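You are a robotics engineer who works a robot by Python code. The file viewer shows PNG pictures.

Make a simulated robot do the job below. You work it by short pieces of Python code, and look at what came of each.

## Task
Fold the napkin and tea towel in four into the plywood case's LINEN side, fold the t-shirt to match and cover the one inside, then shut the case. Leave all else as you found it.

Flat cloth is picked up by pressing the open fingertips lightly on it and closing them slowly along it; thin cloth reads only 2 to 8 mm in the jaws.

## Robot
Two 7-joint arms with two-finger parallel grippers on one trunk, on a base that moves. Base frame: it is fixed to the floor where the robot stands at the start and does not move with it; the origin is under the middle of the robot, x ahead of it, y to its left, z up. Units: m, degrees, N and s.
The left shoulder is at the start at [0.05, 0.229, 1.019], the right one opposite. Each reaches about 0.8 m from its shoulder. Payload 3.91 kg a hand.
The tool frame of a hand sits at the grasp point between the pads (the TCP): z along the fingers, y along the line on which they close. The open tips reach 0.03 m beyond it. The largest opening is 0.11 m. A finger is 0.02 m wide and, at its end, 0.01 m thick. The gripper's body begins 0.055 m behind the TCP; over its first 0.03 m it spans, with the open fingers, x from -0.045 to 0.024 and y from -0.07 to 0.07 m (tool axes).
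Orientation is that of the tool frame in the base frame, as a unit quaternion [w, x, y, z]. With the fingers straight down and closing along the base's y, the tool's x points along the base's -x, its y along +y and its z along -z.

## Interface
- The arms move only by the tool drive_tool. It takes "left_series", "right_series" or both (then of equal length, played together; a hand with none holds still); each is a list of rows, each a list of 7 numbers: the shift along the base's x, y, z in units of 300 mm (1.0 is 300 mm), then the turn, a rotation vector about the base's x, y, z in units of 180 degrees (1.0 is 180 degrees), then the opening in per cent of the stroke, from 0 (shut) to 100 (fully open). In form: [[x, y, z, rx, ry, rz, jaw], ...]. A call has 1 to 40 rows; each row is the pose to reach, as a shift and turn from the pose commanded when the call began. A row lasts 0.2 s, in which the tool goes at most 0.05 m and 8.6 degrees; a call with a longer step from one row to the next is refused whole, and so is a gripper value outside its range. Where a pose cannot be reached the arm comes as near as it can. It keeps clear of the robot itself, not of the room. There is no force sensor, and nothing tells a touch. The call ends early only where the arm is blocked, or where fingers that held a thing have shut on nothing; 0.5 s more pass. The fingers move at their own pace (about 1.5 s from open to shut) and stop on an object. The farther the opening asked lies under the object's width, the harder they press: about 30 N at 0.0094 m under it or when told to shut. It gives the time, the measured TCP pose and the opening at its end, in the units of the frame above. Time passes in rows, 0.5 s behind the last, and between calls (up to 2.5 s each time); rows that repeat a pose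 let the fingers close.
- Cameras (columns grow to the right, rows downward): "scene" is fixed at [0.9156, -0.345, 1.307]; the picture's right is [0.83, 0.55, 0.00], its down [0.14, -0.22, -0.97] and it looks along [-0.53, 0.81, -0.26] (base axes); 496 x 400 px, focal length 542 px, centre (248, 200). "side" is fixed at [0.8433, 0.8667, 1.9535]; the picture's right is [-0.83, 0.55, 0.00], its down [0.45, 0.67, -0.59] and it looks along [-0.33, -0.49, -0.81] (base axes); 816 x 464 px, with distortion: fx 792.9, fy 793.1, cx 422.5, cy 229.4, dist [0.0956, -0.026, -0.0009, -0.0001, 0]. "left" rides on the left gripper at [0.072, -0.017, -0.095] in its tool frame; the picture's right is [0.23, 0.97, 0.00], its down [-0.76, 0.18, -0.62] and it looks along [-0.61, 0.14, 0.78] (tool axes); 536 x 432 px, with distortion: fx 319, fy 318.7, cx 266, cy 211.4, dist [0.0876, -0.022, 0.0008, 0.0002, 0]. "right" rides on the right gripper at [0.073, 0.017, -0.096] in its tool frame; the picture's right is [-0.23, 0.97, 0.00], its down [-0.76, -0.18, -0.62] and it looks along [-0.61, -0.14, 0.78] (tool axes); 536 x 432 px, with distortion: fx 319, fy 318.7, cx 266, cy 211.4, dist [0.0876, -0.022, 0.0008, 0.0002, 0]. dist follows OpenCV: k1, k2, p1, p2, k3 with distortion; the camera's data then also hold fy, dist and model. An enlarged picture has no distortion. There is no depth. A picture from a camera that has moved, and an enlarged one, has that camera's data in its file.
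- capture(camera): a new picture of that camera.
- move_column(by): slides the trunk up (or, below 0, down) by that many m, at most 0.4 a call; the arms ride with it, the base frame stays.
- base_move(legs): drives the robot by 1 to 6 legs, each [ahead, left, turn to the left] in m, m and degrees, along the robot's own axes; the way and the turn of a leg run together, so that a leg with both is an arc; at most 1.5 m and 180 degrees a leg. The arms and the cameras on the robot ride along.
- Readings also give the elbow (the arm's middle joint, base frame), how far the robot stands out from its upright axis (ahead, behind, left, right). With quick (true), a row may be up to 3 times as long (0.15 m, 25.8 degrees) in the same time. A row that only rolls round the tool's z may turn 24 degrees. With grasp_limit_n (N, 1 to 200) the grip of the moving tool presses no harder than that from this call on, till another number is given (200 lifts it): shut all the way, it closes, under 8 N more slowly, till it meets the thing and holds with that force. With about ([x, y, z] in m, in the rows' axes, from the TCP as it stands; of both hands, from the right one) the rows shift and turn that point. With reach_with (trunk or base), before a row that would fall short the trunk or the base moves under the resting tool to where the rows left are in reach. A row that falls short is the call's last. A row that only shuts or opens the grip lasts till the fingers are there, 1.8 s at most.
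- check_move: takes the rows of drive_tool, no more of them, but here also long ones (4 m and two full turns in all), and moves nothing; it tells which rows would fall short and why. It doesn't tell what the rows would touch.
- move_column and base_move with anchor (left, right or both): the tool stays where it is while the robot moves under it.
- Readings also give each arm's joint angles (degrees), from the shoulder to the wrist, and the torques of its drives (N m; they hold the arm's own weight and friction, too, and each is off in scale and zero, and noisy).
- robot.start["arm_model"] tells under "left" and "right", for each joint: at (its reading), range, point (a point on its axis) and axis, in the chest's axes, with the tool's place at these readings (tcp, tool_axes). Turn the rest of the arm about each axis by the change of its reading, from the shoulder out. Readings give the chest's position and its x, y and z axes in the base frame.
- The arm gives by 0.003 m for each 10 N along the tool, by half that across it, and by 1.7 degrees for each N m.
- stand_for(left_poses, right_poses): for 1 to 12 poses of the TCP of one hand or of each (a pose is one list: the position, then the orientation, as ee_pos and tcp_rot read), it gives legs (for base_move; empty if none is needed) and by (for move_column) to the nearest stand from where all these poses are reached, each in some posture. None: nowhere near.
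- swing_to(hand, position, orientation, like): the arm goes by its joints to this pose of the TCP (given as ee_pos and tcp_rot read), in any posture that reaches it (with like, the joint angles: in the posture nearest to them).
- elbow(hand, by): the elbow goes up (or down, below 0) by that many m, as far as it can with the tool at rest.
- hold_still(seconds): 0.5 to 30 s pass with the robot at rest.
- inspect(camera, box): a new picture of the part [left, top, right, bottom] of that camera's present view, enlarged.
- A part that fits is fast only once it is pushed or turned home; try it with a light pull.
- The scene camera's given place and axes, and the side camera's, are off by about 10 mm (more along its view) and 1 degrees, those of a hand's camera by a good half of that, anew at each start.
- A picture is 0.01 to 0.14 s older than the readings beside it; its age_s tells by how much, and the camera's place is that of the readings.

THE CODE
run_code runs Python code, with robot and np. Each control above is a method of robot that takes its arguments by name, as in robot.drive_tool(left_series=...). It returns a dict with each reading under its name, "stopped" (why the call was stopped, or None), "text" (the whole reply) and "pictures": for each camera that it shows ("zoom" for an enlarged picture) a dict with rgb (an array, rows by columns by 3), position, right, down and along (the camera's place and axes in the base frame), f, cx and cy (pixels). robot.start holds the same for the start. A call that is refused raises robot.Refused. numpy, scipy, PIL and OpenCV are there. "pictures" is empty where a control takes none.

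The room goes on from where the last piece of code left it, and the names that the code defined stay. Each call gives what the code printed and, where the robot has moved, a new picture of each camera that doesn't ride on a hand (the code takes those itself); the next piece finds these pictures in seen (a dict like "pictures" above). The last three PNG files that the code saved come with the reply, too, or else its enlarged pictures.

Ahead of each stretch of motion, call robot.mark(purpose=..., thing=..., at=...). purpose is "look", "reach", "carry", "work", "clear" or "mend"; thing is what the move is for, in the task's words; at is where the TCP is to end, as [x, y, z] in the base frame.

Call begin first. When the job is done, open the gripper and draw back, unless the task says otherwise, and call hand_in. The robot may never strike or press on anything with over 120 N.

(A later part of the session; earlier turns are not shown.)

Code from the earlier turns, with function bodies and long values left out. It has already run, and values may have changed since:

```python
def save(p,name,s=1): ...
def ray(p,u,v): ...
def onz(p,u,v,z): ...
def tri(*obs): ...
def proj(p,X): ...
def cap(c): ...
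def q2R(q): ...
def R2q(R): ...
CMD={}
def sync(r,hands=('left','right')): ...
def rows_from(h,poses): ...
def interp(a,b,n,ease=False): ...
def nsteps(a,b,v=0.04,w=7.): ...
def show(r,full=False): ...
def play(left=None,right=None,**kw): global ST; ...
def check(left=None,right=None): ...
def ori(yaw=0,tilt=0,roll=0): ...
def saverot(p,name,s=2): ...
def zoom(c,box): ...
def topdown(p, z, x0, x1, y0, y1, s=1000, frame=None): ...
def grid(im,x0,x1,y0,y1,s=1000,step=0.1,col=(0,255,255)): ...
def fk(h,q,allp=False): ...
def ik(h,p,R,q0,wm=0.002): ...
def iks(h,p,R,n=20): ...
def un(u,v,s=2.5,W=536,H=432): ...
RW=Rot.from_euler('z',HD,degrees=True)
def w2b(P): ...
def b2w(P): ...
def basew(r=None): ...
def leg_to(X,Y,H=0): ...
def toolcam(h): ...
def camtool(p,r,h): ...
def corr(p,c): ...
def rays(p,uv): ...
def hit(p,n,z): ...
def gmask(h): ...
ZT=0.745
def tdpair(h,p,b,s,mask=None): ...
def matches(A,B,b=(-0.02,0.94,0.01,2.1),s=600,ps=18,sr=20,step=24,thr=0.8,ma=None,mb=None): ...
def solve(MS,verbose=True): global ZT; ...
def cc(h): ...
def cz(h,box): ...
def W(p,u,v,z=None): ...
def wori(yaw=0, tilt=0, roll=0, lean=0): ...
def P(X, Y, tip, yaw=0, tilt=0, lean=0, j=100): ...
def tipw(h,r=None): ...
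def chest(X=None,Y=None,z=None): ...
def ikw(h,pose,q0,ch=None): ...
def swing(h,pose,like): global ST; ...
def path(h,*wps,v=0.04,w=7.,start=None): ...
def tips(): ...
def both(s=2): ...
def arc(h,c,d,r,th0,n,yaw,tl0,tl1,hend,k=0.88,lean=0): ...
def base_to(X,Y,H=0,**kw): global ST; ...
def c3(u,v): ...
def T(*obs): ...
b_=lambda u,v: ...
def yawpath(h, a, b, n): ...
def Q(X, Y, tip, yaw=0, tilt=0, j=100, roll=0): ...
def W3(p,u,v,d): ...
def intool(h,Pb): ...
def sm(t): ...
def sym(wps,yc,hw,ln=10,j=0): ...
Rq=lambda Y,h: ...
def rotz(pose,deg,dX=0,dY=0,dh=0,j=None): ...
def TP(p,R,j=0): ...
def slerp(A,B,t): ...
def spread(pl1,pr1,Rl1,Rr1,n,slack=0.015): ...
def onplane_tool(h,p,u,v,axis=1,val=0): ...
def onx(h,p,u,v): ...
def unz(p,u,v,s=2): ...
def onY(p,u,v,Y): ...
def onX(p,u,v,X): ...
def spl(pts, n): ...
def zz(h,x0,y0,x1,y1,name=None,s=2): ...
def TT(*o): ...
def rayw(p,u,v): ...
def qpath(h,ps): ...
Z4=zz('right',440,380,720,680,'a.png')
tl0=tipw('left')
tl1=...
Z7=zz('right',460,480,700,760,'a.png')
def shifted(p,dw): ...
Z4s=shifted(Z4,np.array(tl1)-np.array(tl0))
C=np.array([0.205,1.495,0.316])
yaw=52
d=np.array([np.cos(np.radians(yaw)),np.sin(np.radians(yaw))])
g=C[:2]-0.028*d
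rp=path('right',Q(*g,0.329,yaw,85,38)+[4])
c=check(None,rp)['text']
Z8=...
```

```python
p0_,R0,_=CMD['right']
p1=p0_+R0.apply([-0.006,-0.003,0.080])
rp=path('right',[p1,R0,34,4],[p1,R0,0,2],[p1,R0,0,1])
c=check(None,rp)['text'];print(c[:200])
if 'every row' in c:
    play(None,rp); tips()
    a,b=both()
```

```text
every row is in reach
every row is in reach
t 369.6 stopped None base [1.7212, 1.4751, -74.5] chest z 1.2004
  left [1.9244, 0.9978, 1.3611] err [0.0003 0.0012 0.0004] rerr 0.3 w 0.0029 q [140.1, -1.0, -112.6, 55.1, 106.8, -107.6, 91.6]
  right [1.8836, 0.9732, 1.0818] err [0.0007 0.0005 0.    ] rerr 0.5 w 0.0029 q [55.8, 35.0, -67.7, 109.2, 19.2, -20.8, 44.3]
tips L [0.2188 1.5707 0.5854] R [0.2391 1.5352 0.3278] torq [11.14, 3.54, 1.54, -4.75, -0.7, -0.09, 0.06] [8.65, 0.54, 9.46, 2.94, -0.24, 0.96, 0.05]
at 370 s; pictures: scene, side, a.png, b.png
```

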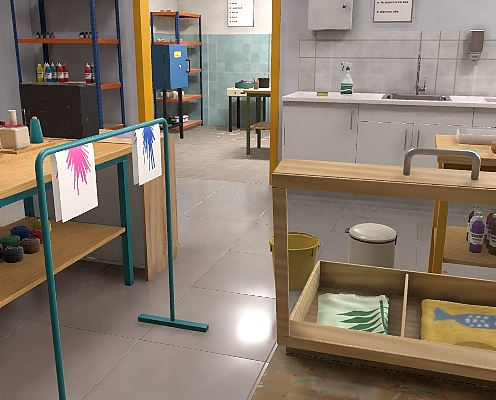

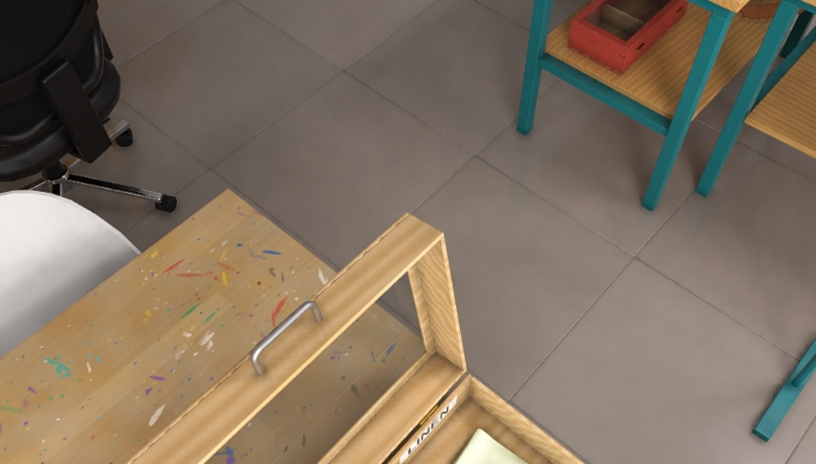

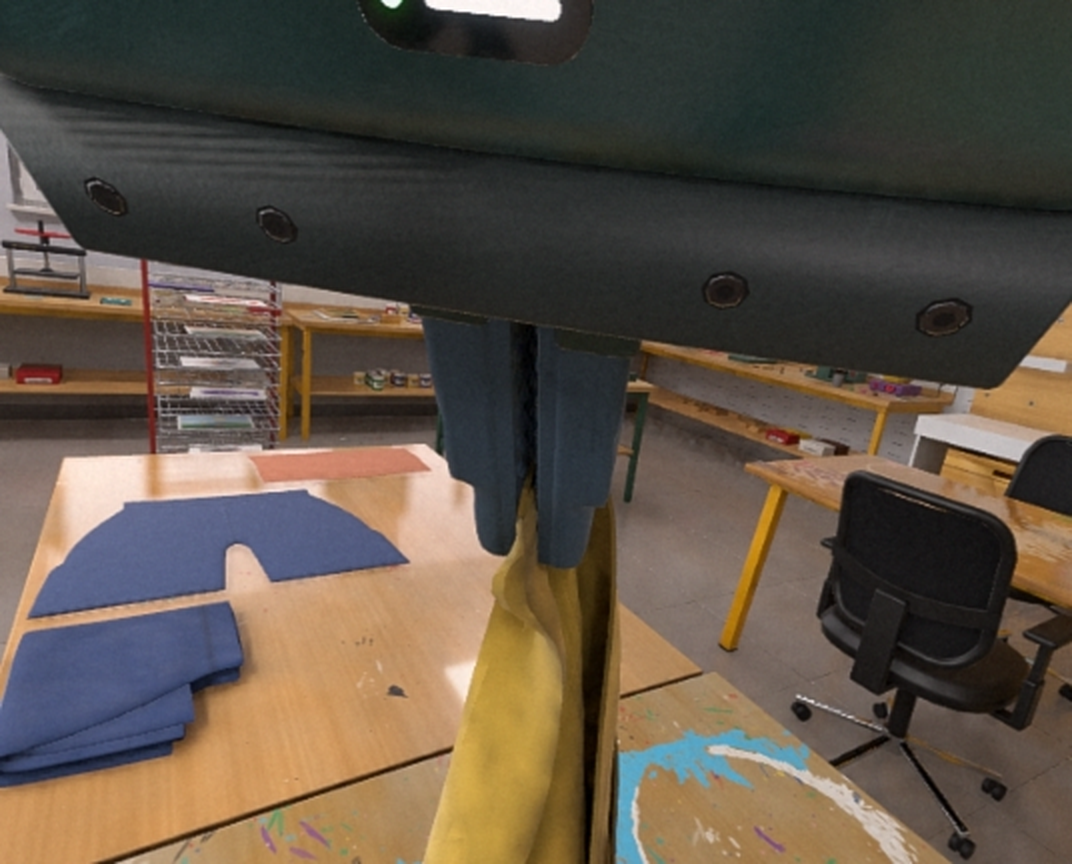

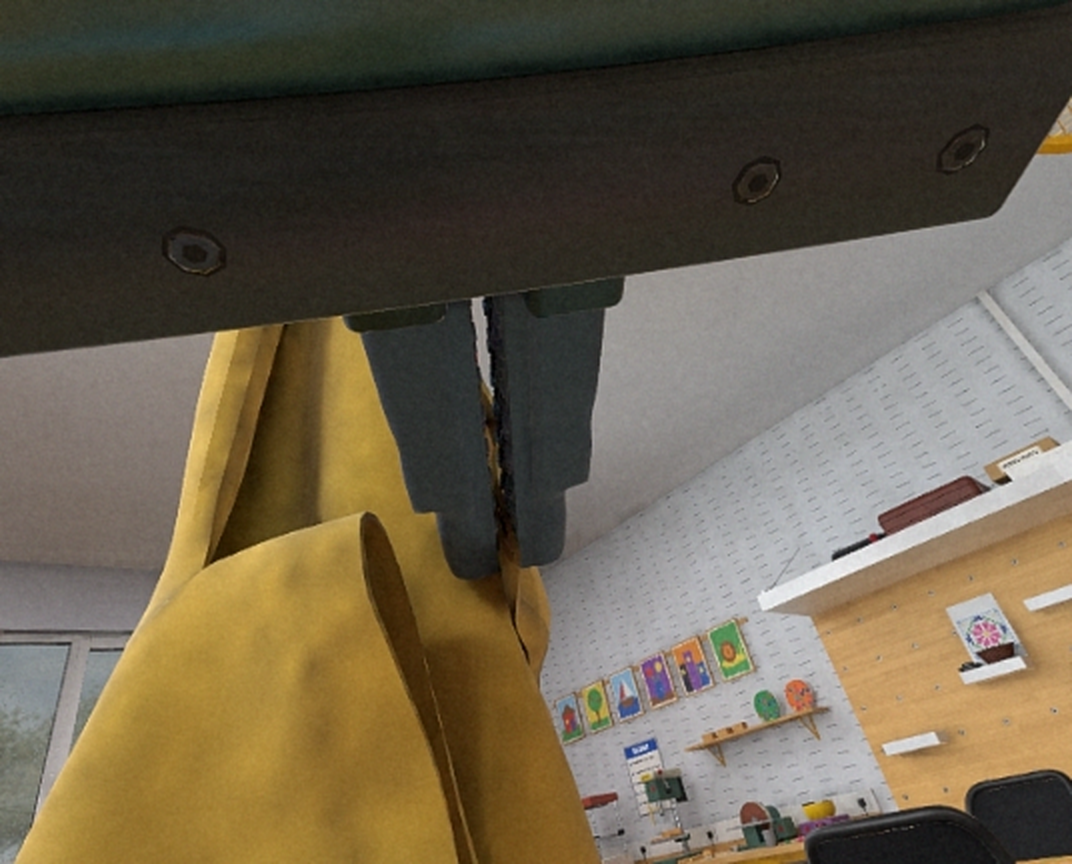

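```python
yc=1.486
def qblend(a,b,n,ease=True):
    a=np.array(a,float);b=np.array(b,float)
    return [Q(*(a+(b-a)*i/n)[:5],j=0) for i in range(1,n+1)]
lp=qblend((0.219,1.571,0.585,50,35),(0.10,yc+0.125,0.535,-90,22),22)
rp=qblend((0.239,1.535,0.328,52,85),(0.10,yc-0.125,0.535,90,22),22)
def tp(p): return b2w(p[0]+p[1].apply([0,0,.03]))-[0,0,ZT]
print([round(float(np.linalg.norm(tp(l)-tp(r))),3) for l,r in zip(lp,rp)])
c=check(lp,rp)['text'];print(c[:500],qpath('left',lp),qpath('right',rp))
```

```text
[0.25, 0.241, 0.232, 0.224, 0.216, 0.21, 0.204, 0.2, 0.196, 0.194, 0.193, 0.192, 0.194, 0.196, 0.2, 0.204, 0.21, 0.216, 0.224, 0.232, 0.241, 0.25]
every row is in reach
every row is in reach [124.  41. -82.  90. 130. -99. -28.] [124.  42. -82.  91. 130. -99. -28.]
at 370 s; pictures: scene, side
```

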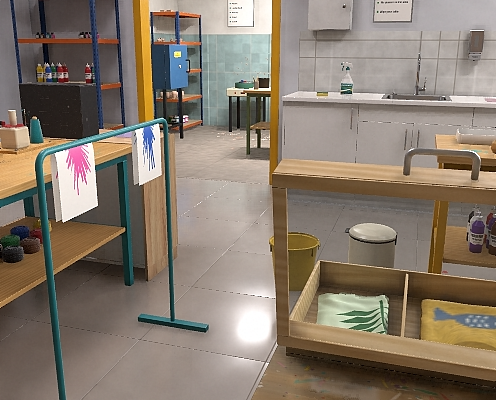

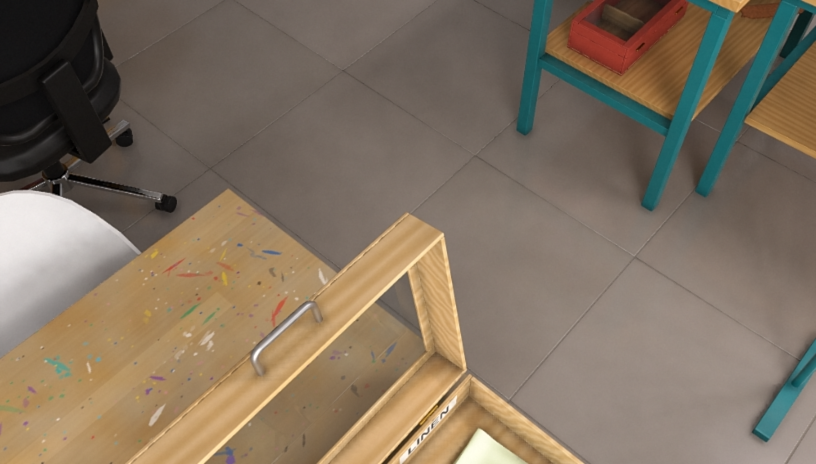

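```python
robot.mark(purpose='work',thing='t-shirt',at=list(rp[-1][0]))
play(lp,rp); tips()
a,b=both()
```

```text
t 374.5 stopped None base [1.7212, 1.4751, -74.5] chest z 1.2017
  left [1.9591, 1.1196, 1.3152] err [0.0004 0.0008 0.0012] rerr 0.2 w 0.0029 q [123.3, 41.1, -81.3, 90.5, 129.7, -99.4, -27.6]
  right [1.6963, 1.0476, 1.3145] err [0.0005 0.0002 0.0005] rerr 0.3 w 0.0029 q [129.8, 41.9, -90.6, 90.8, 134.1, -95.9, -30.5]
tips L [0.0994 1.6116 0.5362] R [0.0999 1.3615 0.5355] torq [10.31, -2.27, 3.61, -2.72, 0.01, 0.29, 0.05] [7.13, -1.96, 7.49, -3.06, 0.22, 0.52, 0.02]
at 375 s; pictures: scene, side, a.png, b.png
```

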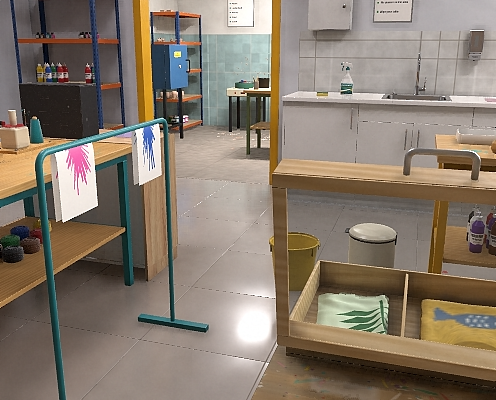

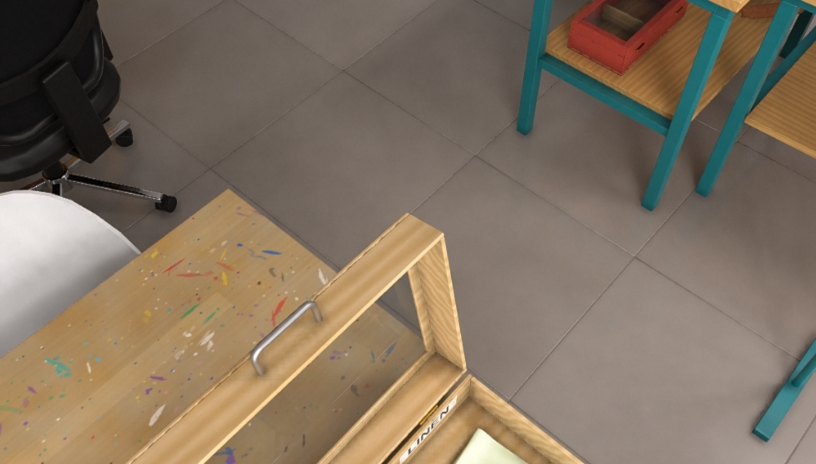

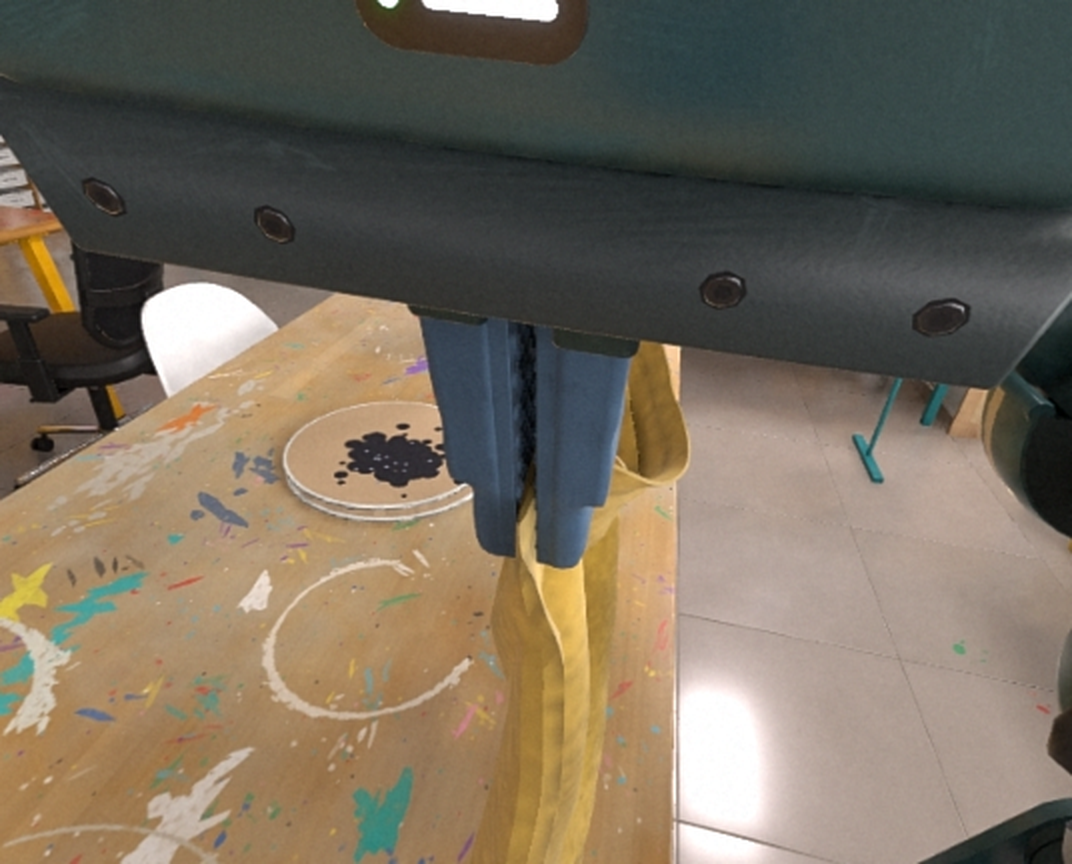

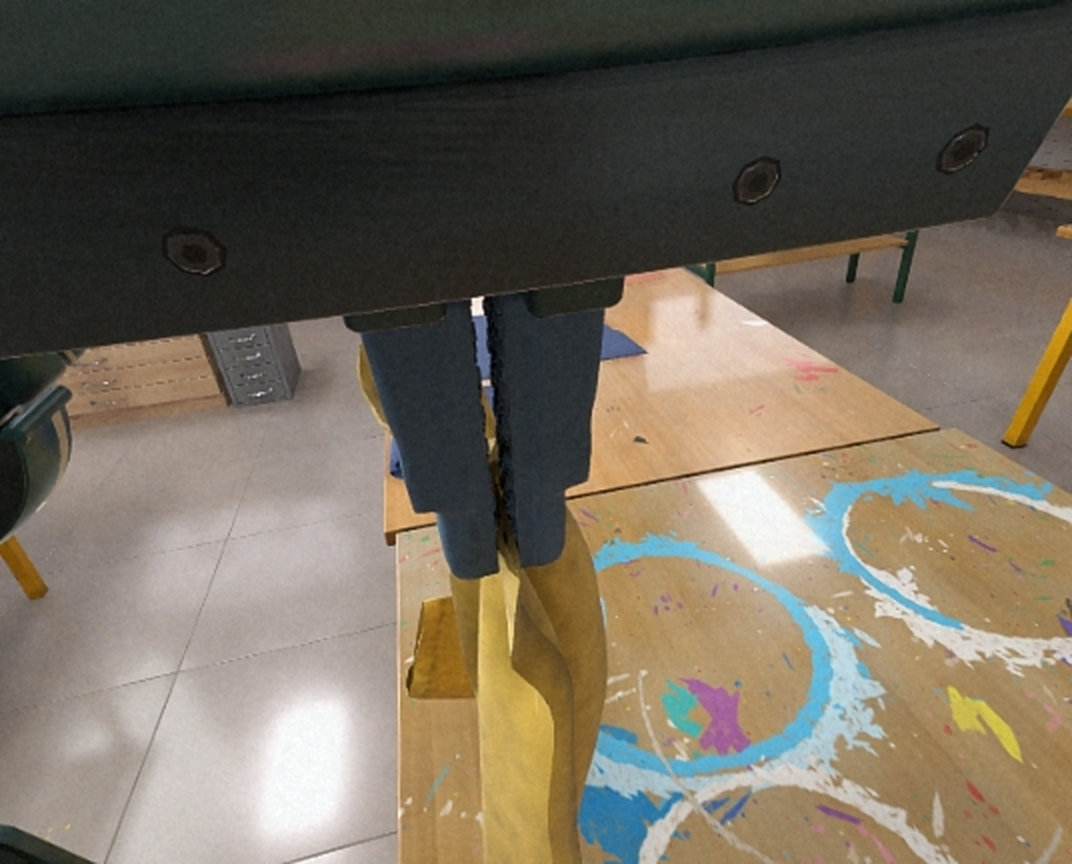

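```python
hw=0.137
lp=path('left',Q(0.10,yc+hw,0.535,-90,18,0)+[3]);rp=path('right',Q(0.10,yc-hw,0.535,90,18,0)+[3])
c=check(lp,rp)['text'];print(c[:200])
if 'every row' in c:
    play(lp,rp); tips()
    a,b=both()
```

```text
every row is in reach
every row is in reach
t 378.1 stopped None base [1.7212, 1.4751, -74.5] chest z 1.2017
  left [1.9689, 1.1225, 1.3149] err [0.0005 0.001  0.0002] rerr 0.4 w 0.0029 q [124.2, 40.6, -82.0, 89.8, 128.4, -102.8, -28.1]
  right [1.687, 1.0453, 1.315] err [0.0009 0.0005 0.0003] rerr 0.1 w 0.0029 q [130.6, 41.2, -91.2, 90.0, 132.7, -99.2, -31.1]
tips L [0.0993 1.6237 0.5352] R [0.0997 1.35   0.5353] torq [10.23, -2.78, 3.73, -2.98, 0.07, 0.18, 0.0] [7.94, -3.05, 7.83, -3.49, 0.14, 0.34, 0.04]
at 378 s; pictures: scene, side, a.png, b.png
```

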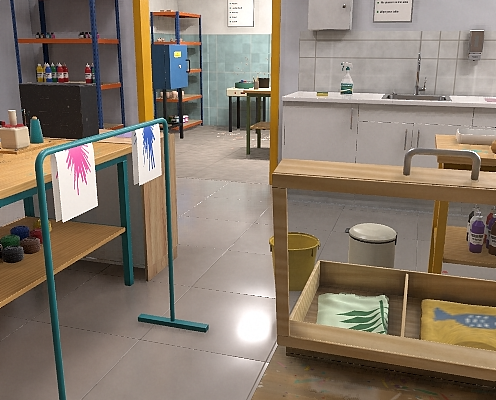

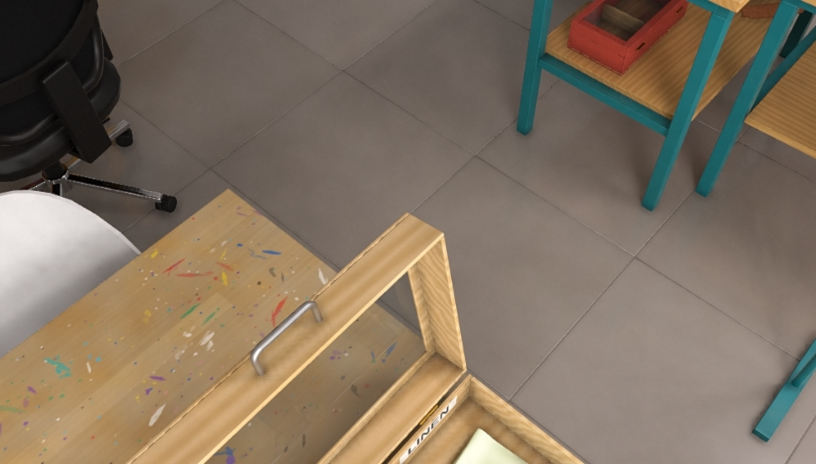

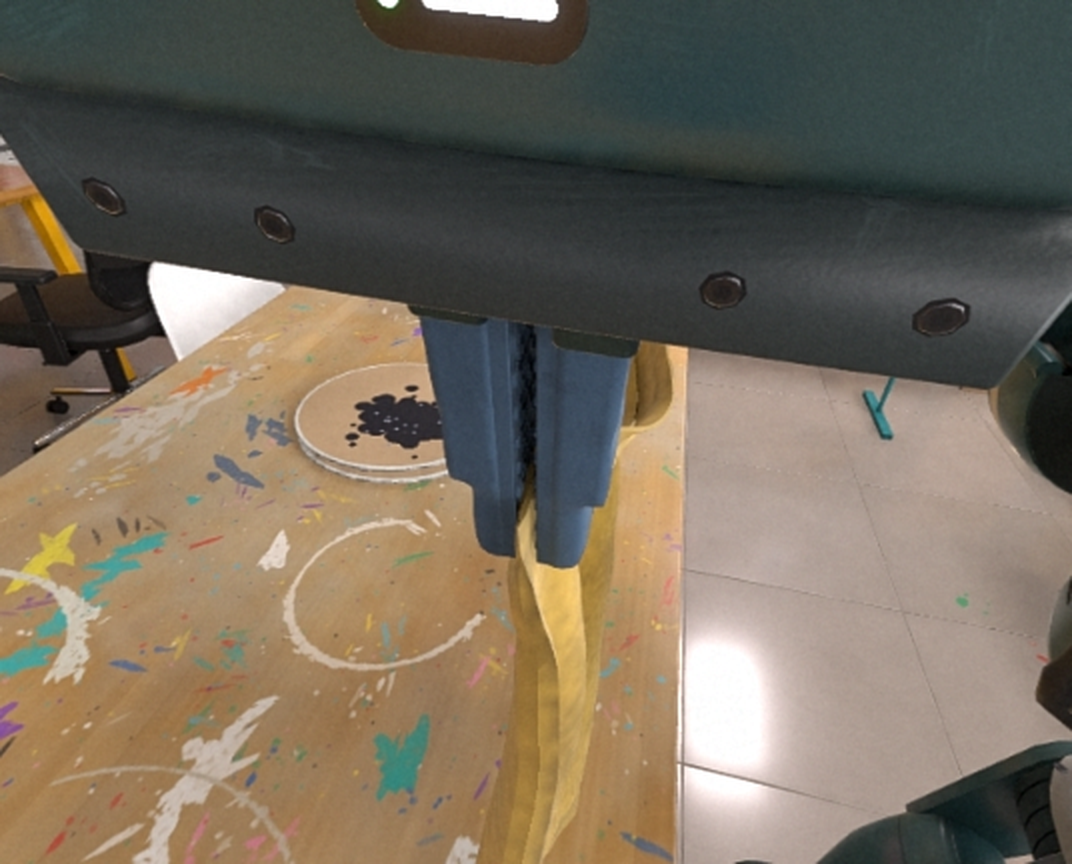

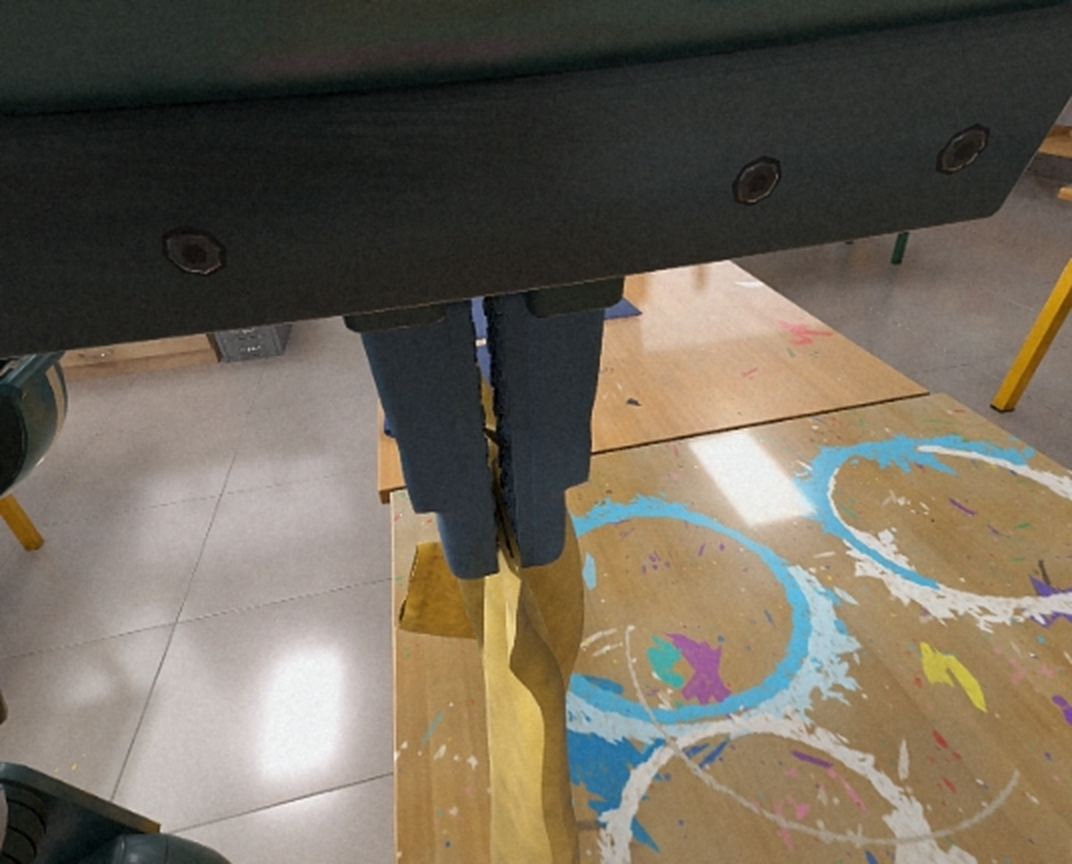

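```python
def symspl(pts,n,yc):
    # pts rows: X,h,tilt,lean(inward),hw,j
    L=spl([(X,yc+hw,h,-90,t,-ln,j) for X,h,t,ln,hw,j in pts],n)
    R=spl([(X,yc-hw,h,90,t,ln,j) for X,h,t,ln,hw,j in pts],n)
    return L,R
lp,rp=symspl([(0.10,0.535,0,18,0.137,0),(0.0,0.515,0,20,0.143,0),(-0.045,0.45,0,20,0.145,0),(-0.045,0.37,-5,20,0.145,0)],9,yc)
print(check(lp,rp)['text'][:600],qpath('left',lp),qpath('right',rp))
```

```text
every row is in reach
every row is in reach [106.  64. -76. 137. 125. -85. -11.] [106.  64. -76. 138. 125. -85. -11.]
at 381 s; pictures: scene, side
```

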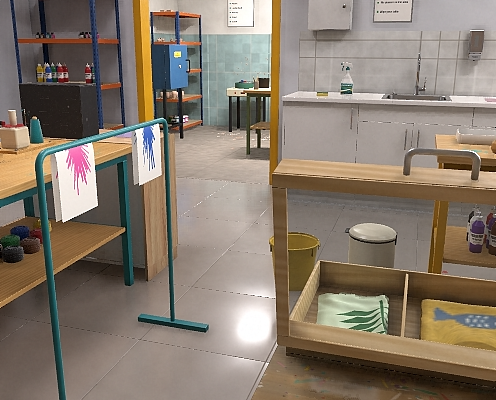

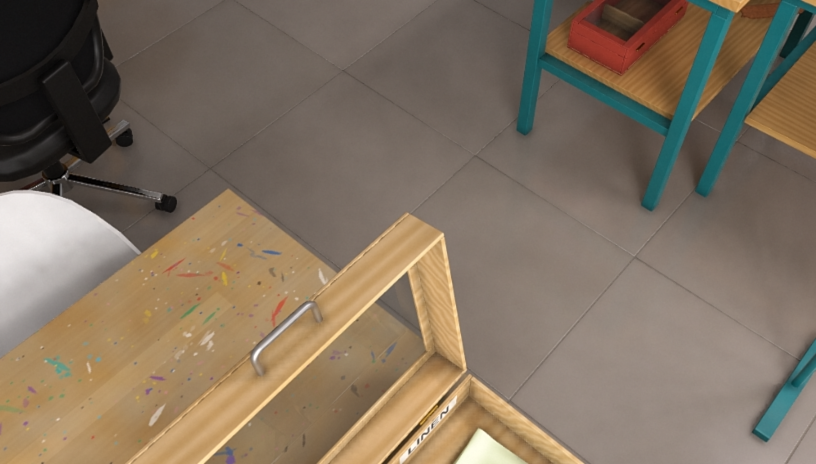

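```python
lp,rp=symspl([(0.10,0.535,0,18,0.137,0),(0.0,0.52,0,20,0.143,0),(-0.048,0.46,0,20,0.145,0),(-0.045,0.35,-8,20,0.145,0)],12,yc)
c=check(lp,rp)['text'];print(c[:200])
if 'every row' in c:
    play(lp,rp); tips()
    a,b=both()
```

```text
every row is in reach
every row is in reach
t 384.1 stopped None base [1.7212, 1.4752, -74.5] chest z 1.201
  left [1.9404, 1.2611, 1.1295] err [0.0003 0.0011 0.0004] rerr 0.1 w 0.0029 q [112.8, 64.5, -88.9, 137.2, 125.6, -80.0, -14.9]
  right [1.6409, 1.1788, 1.1289] err [ 0.0005  0.0003 -0.0002] rerr 0.1 w 0.0029 q [121.7, 64.7, -98.4, 137.5, 127.3, -77.0, -16.7]
tips L [-0.0459  1.6316  0.3504] R [-0.0451  1.3416  0.3498] torq [6.15, -2.48, 2.82, -2.52, 0.06, 0.26, 0.08] [5.14, -3.72, 6.94, -3.02, 0.22, 0.27, 0.08]
at 384 s; pictures: scene, side, a.png, b.png
```

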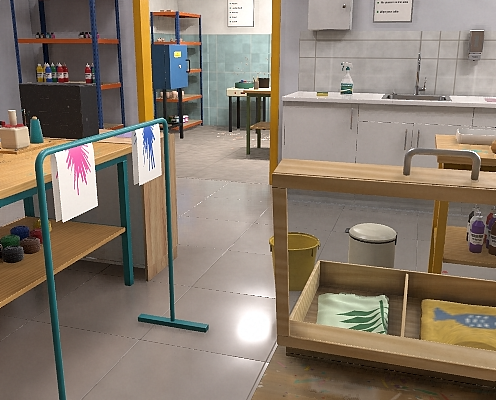

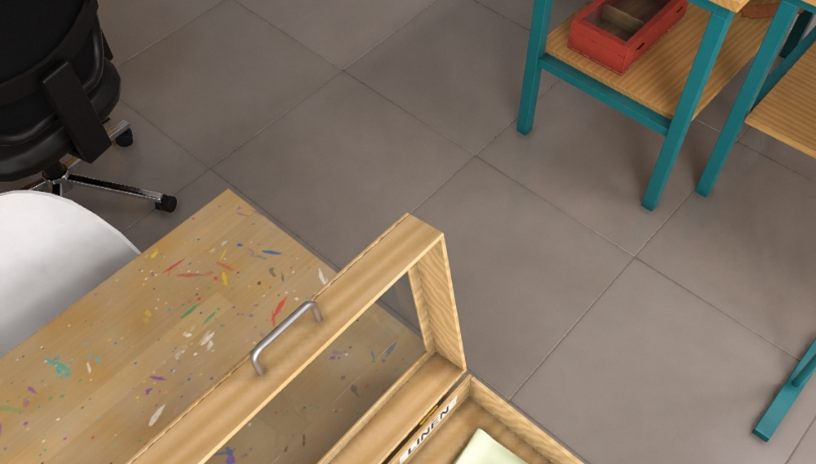

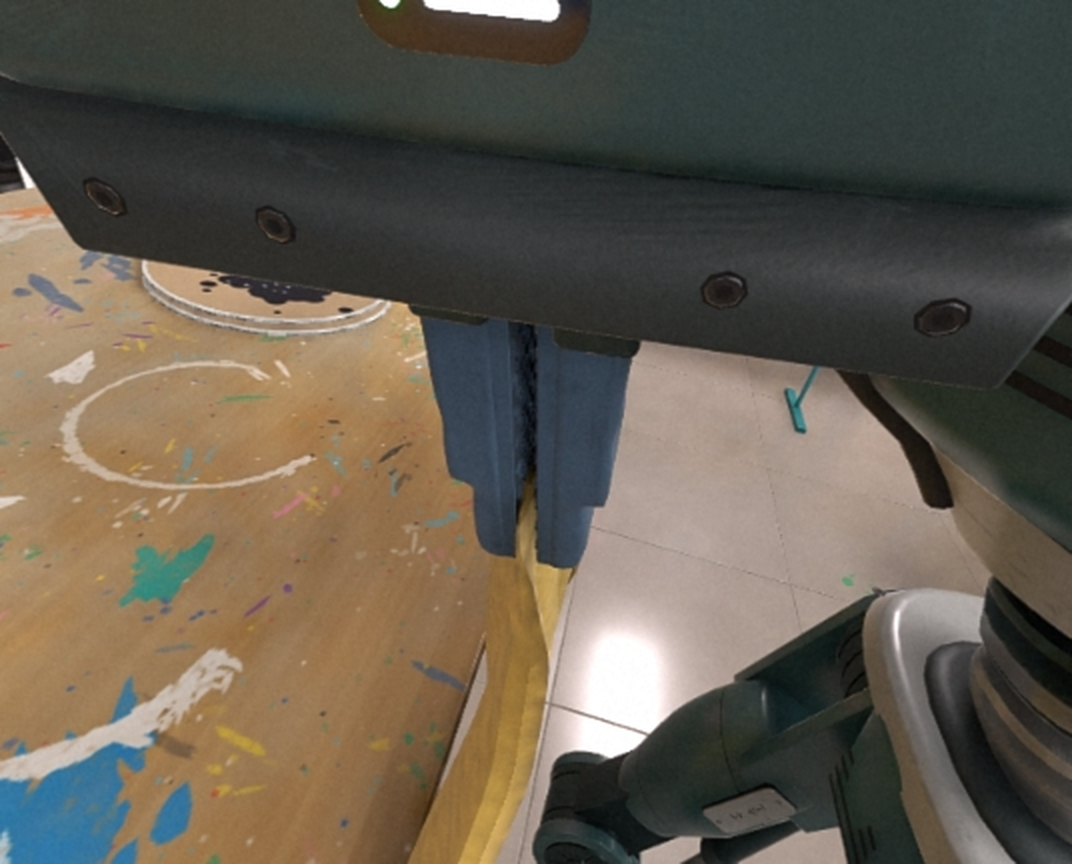

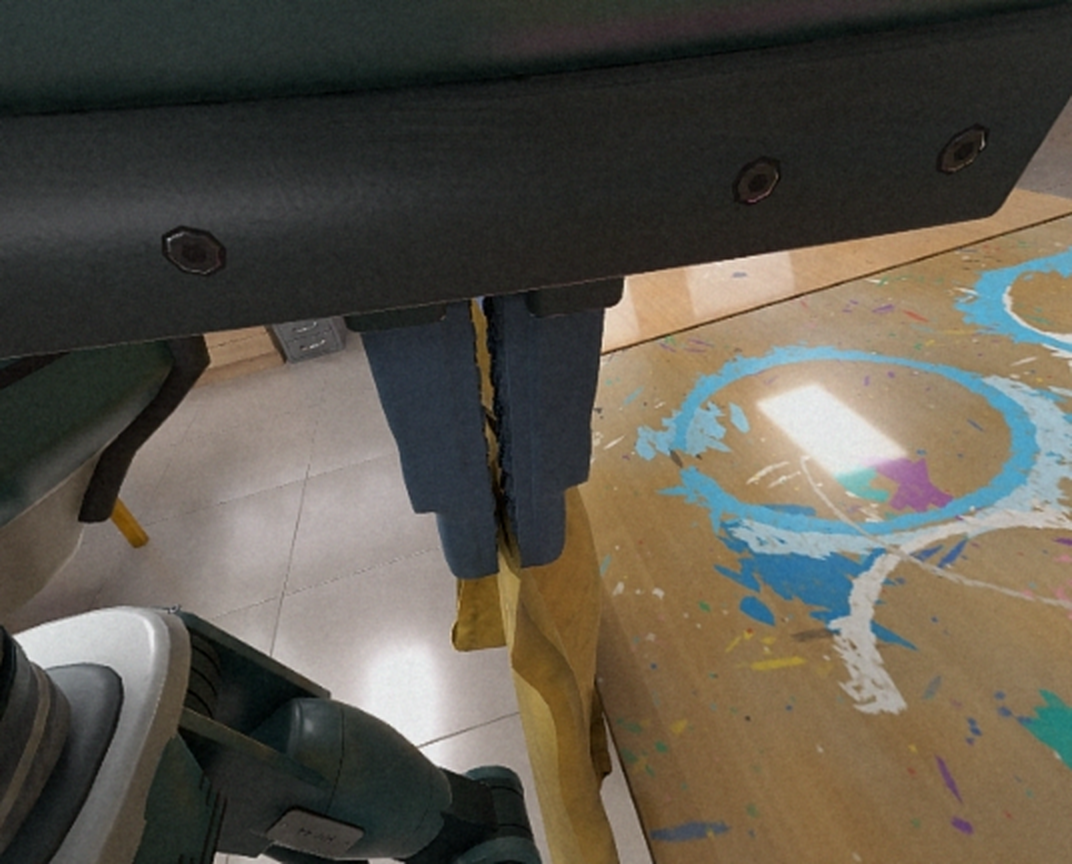

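```python
def onYw(p,u,v,Y):
    c,d=rayw(p,u,v); return np.round(c+d*(Y-c[1])/d[1]+[0,0,ZT],3)
for nm,uv in dict(pelvis=(865,630),hip=(875,597),thigh=(735,680),act=(660,725),act2=(620,770),knee=(555,770)).items():
    print(nm,[onYw(a,*un(*uv,2),1.486-dy) for dy in (0.06,0.10,0.14)])
```

```text
pelvis [array([-0.252,  1.426,  0.926]), array([-0.276,  1.386,  0.892]), array([-0.301,  1.346,  0.858])]
hip [array([-0.245,  1.426,  0.953]), array([-0.269,  1.386,  0.922]), array([-0.293,  1.346,  0.892])]
thigh [array([-0.2  ,  1.426,  0.847]), array([-0.218,  1.386,  0.803]), array([-0.236,  1.346,  0.759])]
act [array([-0.168,  1.426,  0.774]), array([-0.182,  1.386,  0.722]), array([-0.196,  1.346,  0.669])]
act2 [array([-0.156,  1.426,  0.704]), array([-0.168,  1.386,  0.643]), array([-0.181,  1.346,  0.582])]
knee [array([-0.107,  1.426,  0.675]), array([-0.113,  1.386,  0.61 ]), array([-0.12 ,  1.346,  0.545])]
at 384 s; pictures: none, as the robot has not moved
```

```python
lp,rp=symspl([(-0.045,0.35,-8,20,0.145,0),(0.03,0.29,-3,18,0.145,0),(0.12,0.23,0,15,0.145,0),(0.20,0.17,3,13,0.145,0)],10,yc)
c=check(lp,rp)['text'];print(c[:200])
if 'every row' in c:
    play(lp,rp); tips()
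    base_to(-0.222,1.486,0); tips()
    a,b=both()
```

```text
every row is in reach
every row is in reach
t 389.2 stopped None base [1.7212, 1.4751, -74.5] chest z 1.2016
  left [2.0003, 1.0288, 0.9507] err [0.0008 0.0009 0.0004] rerr 0.3 w 0.0029 q [90.4, 40.0, -102.5, 92.7, 95.9, -66.1, -40.0]
  right [1.7074, 0.9486, 0.95] err [ 0.0008  0.0003 -0.0003] rerr 0.5 w 0.0029 q [96.4, 39.2, -111.2, 92.9, 101.1, -61.0, -40.8]
tips L [0.1992 1.6321 0.1703] R [0.1997 1.3418 0.1696] torq [13.18, 0.07, 4.9, -0.49, -0.16, 0.26, 0.06] [9.82, -0.41, 9.38, -1.1, -0.08, 0.44, 0.07]
base [-0.2188  1.4844  0.1   ] None []
tips L [0.2859 1.6286 0.1703] R [0.2846 1.3388 0.1698] torq [12.7, 0.06, 4.99, -0.64, 0.0, 0.11, -0.01] [9.88, 0.17, 9.21, -1.18, 0.08, 0.26, 0.03]
at 391 s; pictures: scene, side, a.png, b.png
```

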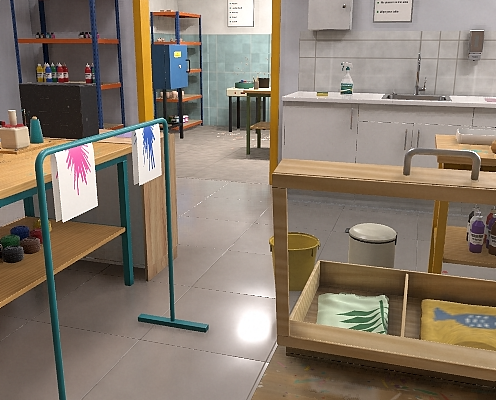

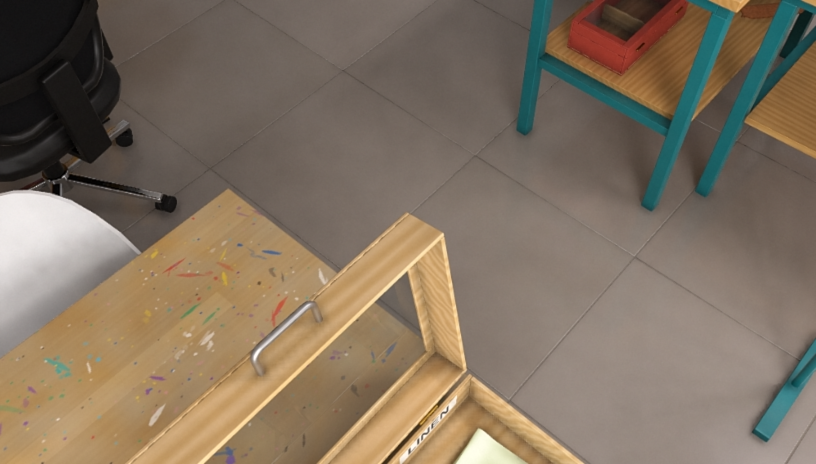

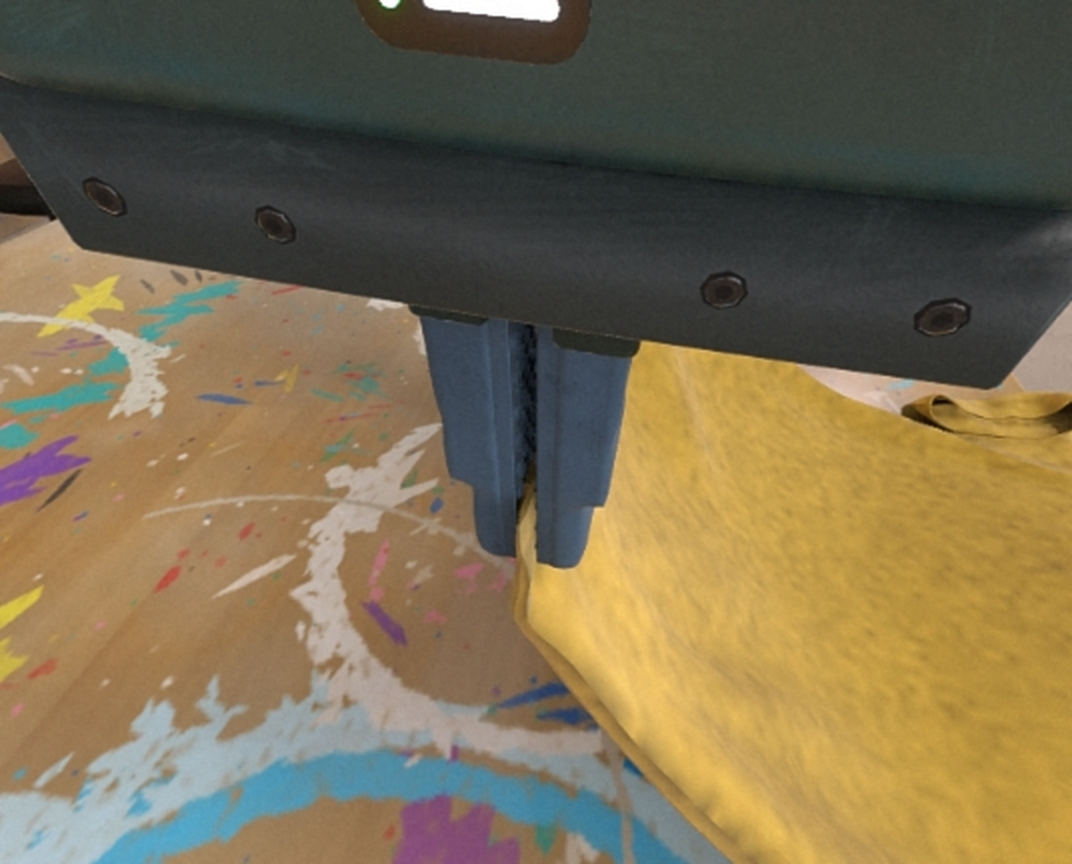

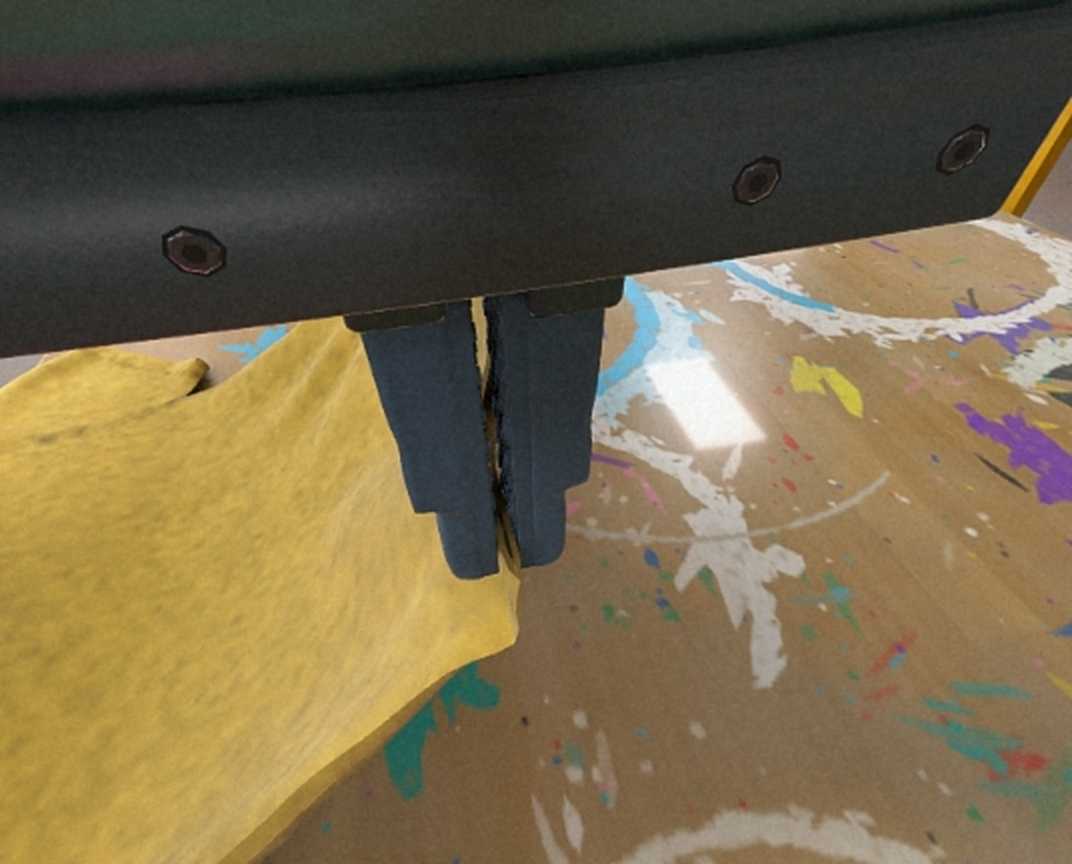

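```python
yc=1.484
for tl in (15,22,30):
    lp,rp=symspl([(0.285,0.17,3,13,0.145,0),(0.35,0.11,tl*0.5,11,0.145,0),(0.40,0.06,tl*0.8,10,0.145,0),(0.435,0.025,tl,10,0.145,0)],8,yc)
    c=check(lp,rp)['text'];print(tl,c[:200],qpath('left',lp))
    if 'every row' in c: break
```

```text
every row is in reach
15 every row is in reach [ 62.  13. -68.  38.  65. -59. -70.]
at 391 s; pictures: scene, side
```

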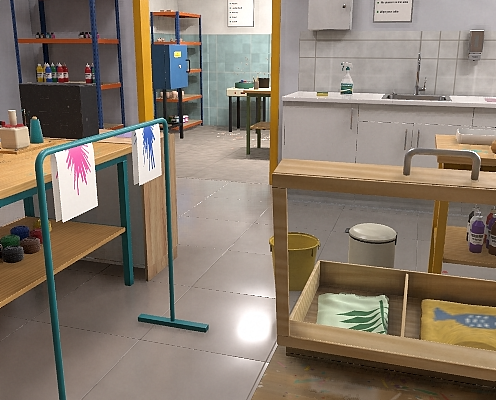

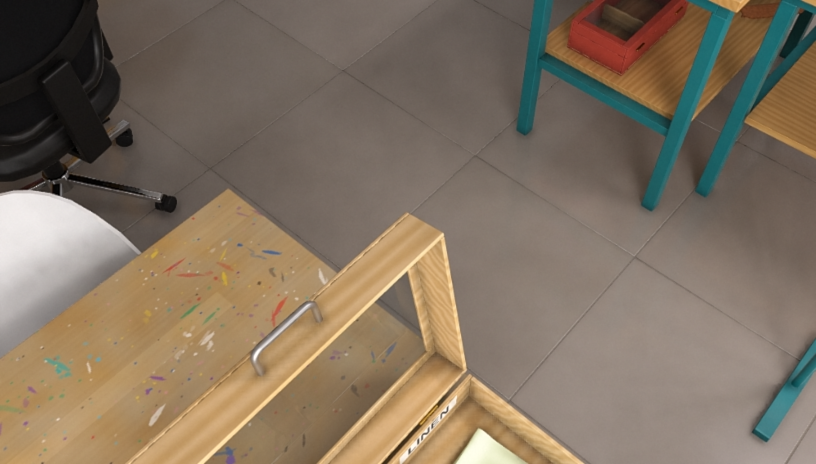

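```python
print('armpit L',W(b,*un(190,395,2)),'cuff',W(b,*un(205,360,2),0.77),W(b,*un(100,347,2)),'R cuff',W(a,*un(905,410,2)),W(a,*un(1070,395,2)))
tl=17
lp,rp=symspl([(0.285,0.17,3,13,0.145,0),(0.35,0.11,tl*0.5,11,0.145,0),(0.395,0.06,tl*0.8,10,0.145,0),(0.428,0.022,tl,10,0.145,0)],8,yc)
play(lp,rp); tips()
a,b=both()
```

```text
armpit L [0.0983 1.696  0.7512] cuff [0.1112 1.7138 0.77  ] [0.013  1.7876 0.7512] R cuff [0.0824 1.2967 0.7512] [-0.0346  1.2543  0.7512]
t 393.2 stopped None base [1.7422, 1.3898, -74.7] chest z 1.2034
  left [2.0539, 0.8144, 0.8015] err [-0.0001  0.0006  0.0001] rerr 0.5 w 0.0031 q [70.9, 17.0, -99.7, 44.6, 88.6, -46.9, -62.7]
  right [1.7645, 0.7351, 0.8021] err [0.0004 0.0001 0.0007] rerr 0.2 w 0.0029 q [74.0, 16.7, -107.9, 45.1, 95.7, -43.7, -62.2]
tips L [0.4272 1.629  0.0221] R [0.428  1.3395 0.0227] torq [15.51, 0.4, 2.66, -0.44, -0.18, 0.38, 0.06] [12.05, 0.77, 5.68, -1.13, -0.14, 0.64, 0.07]
at 393 s; pictures: scene, side, a.png, b.png
```

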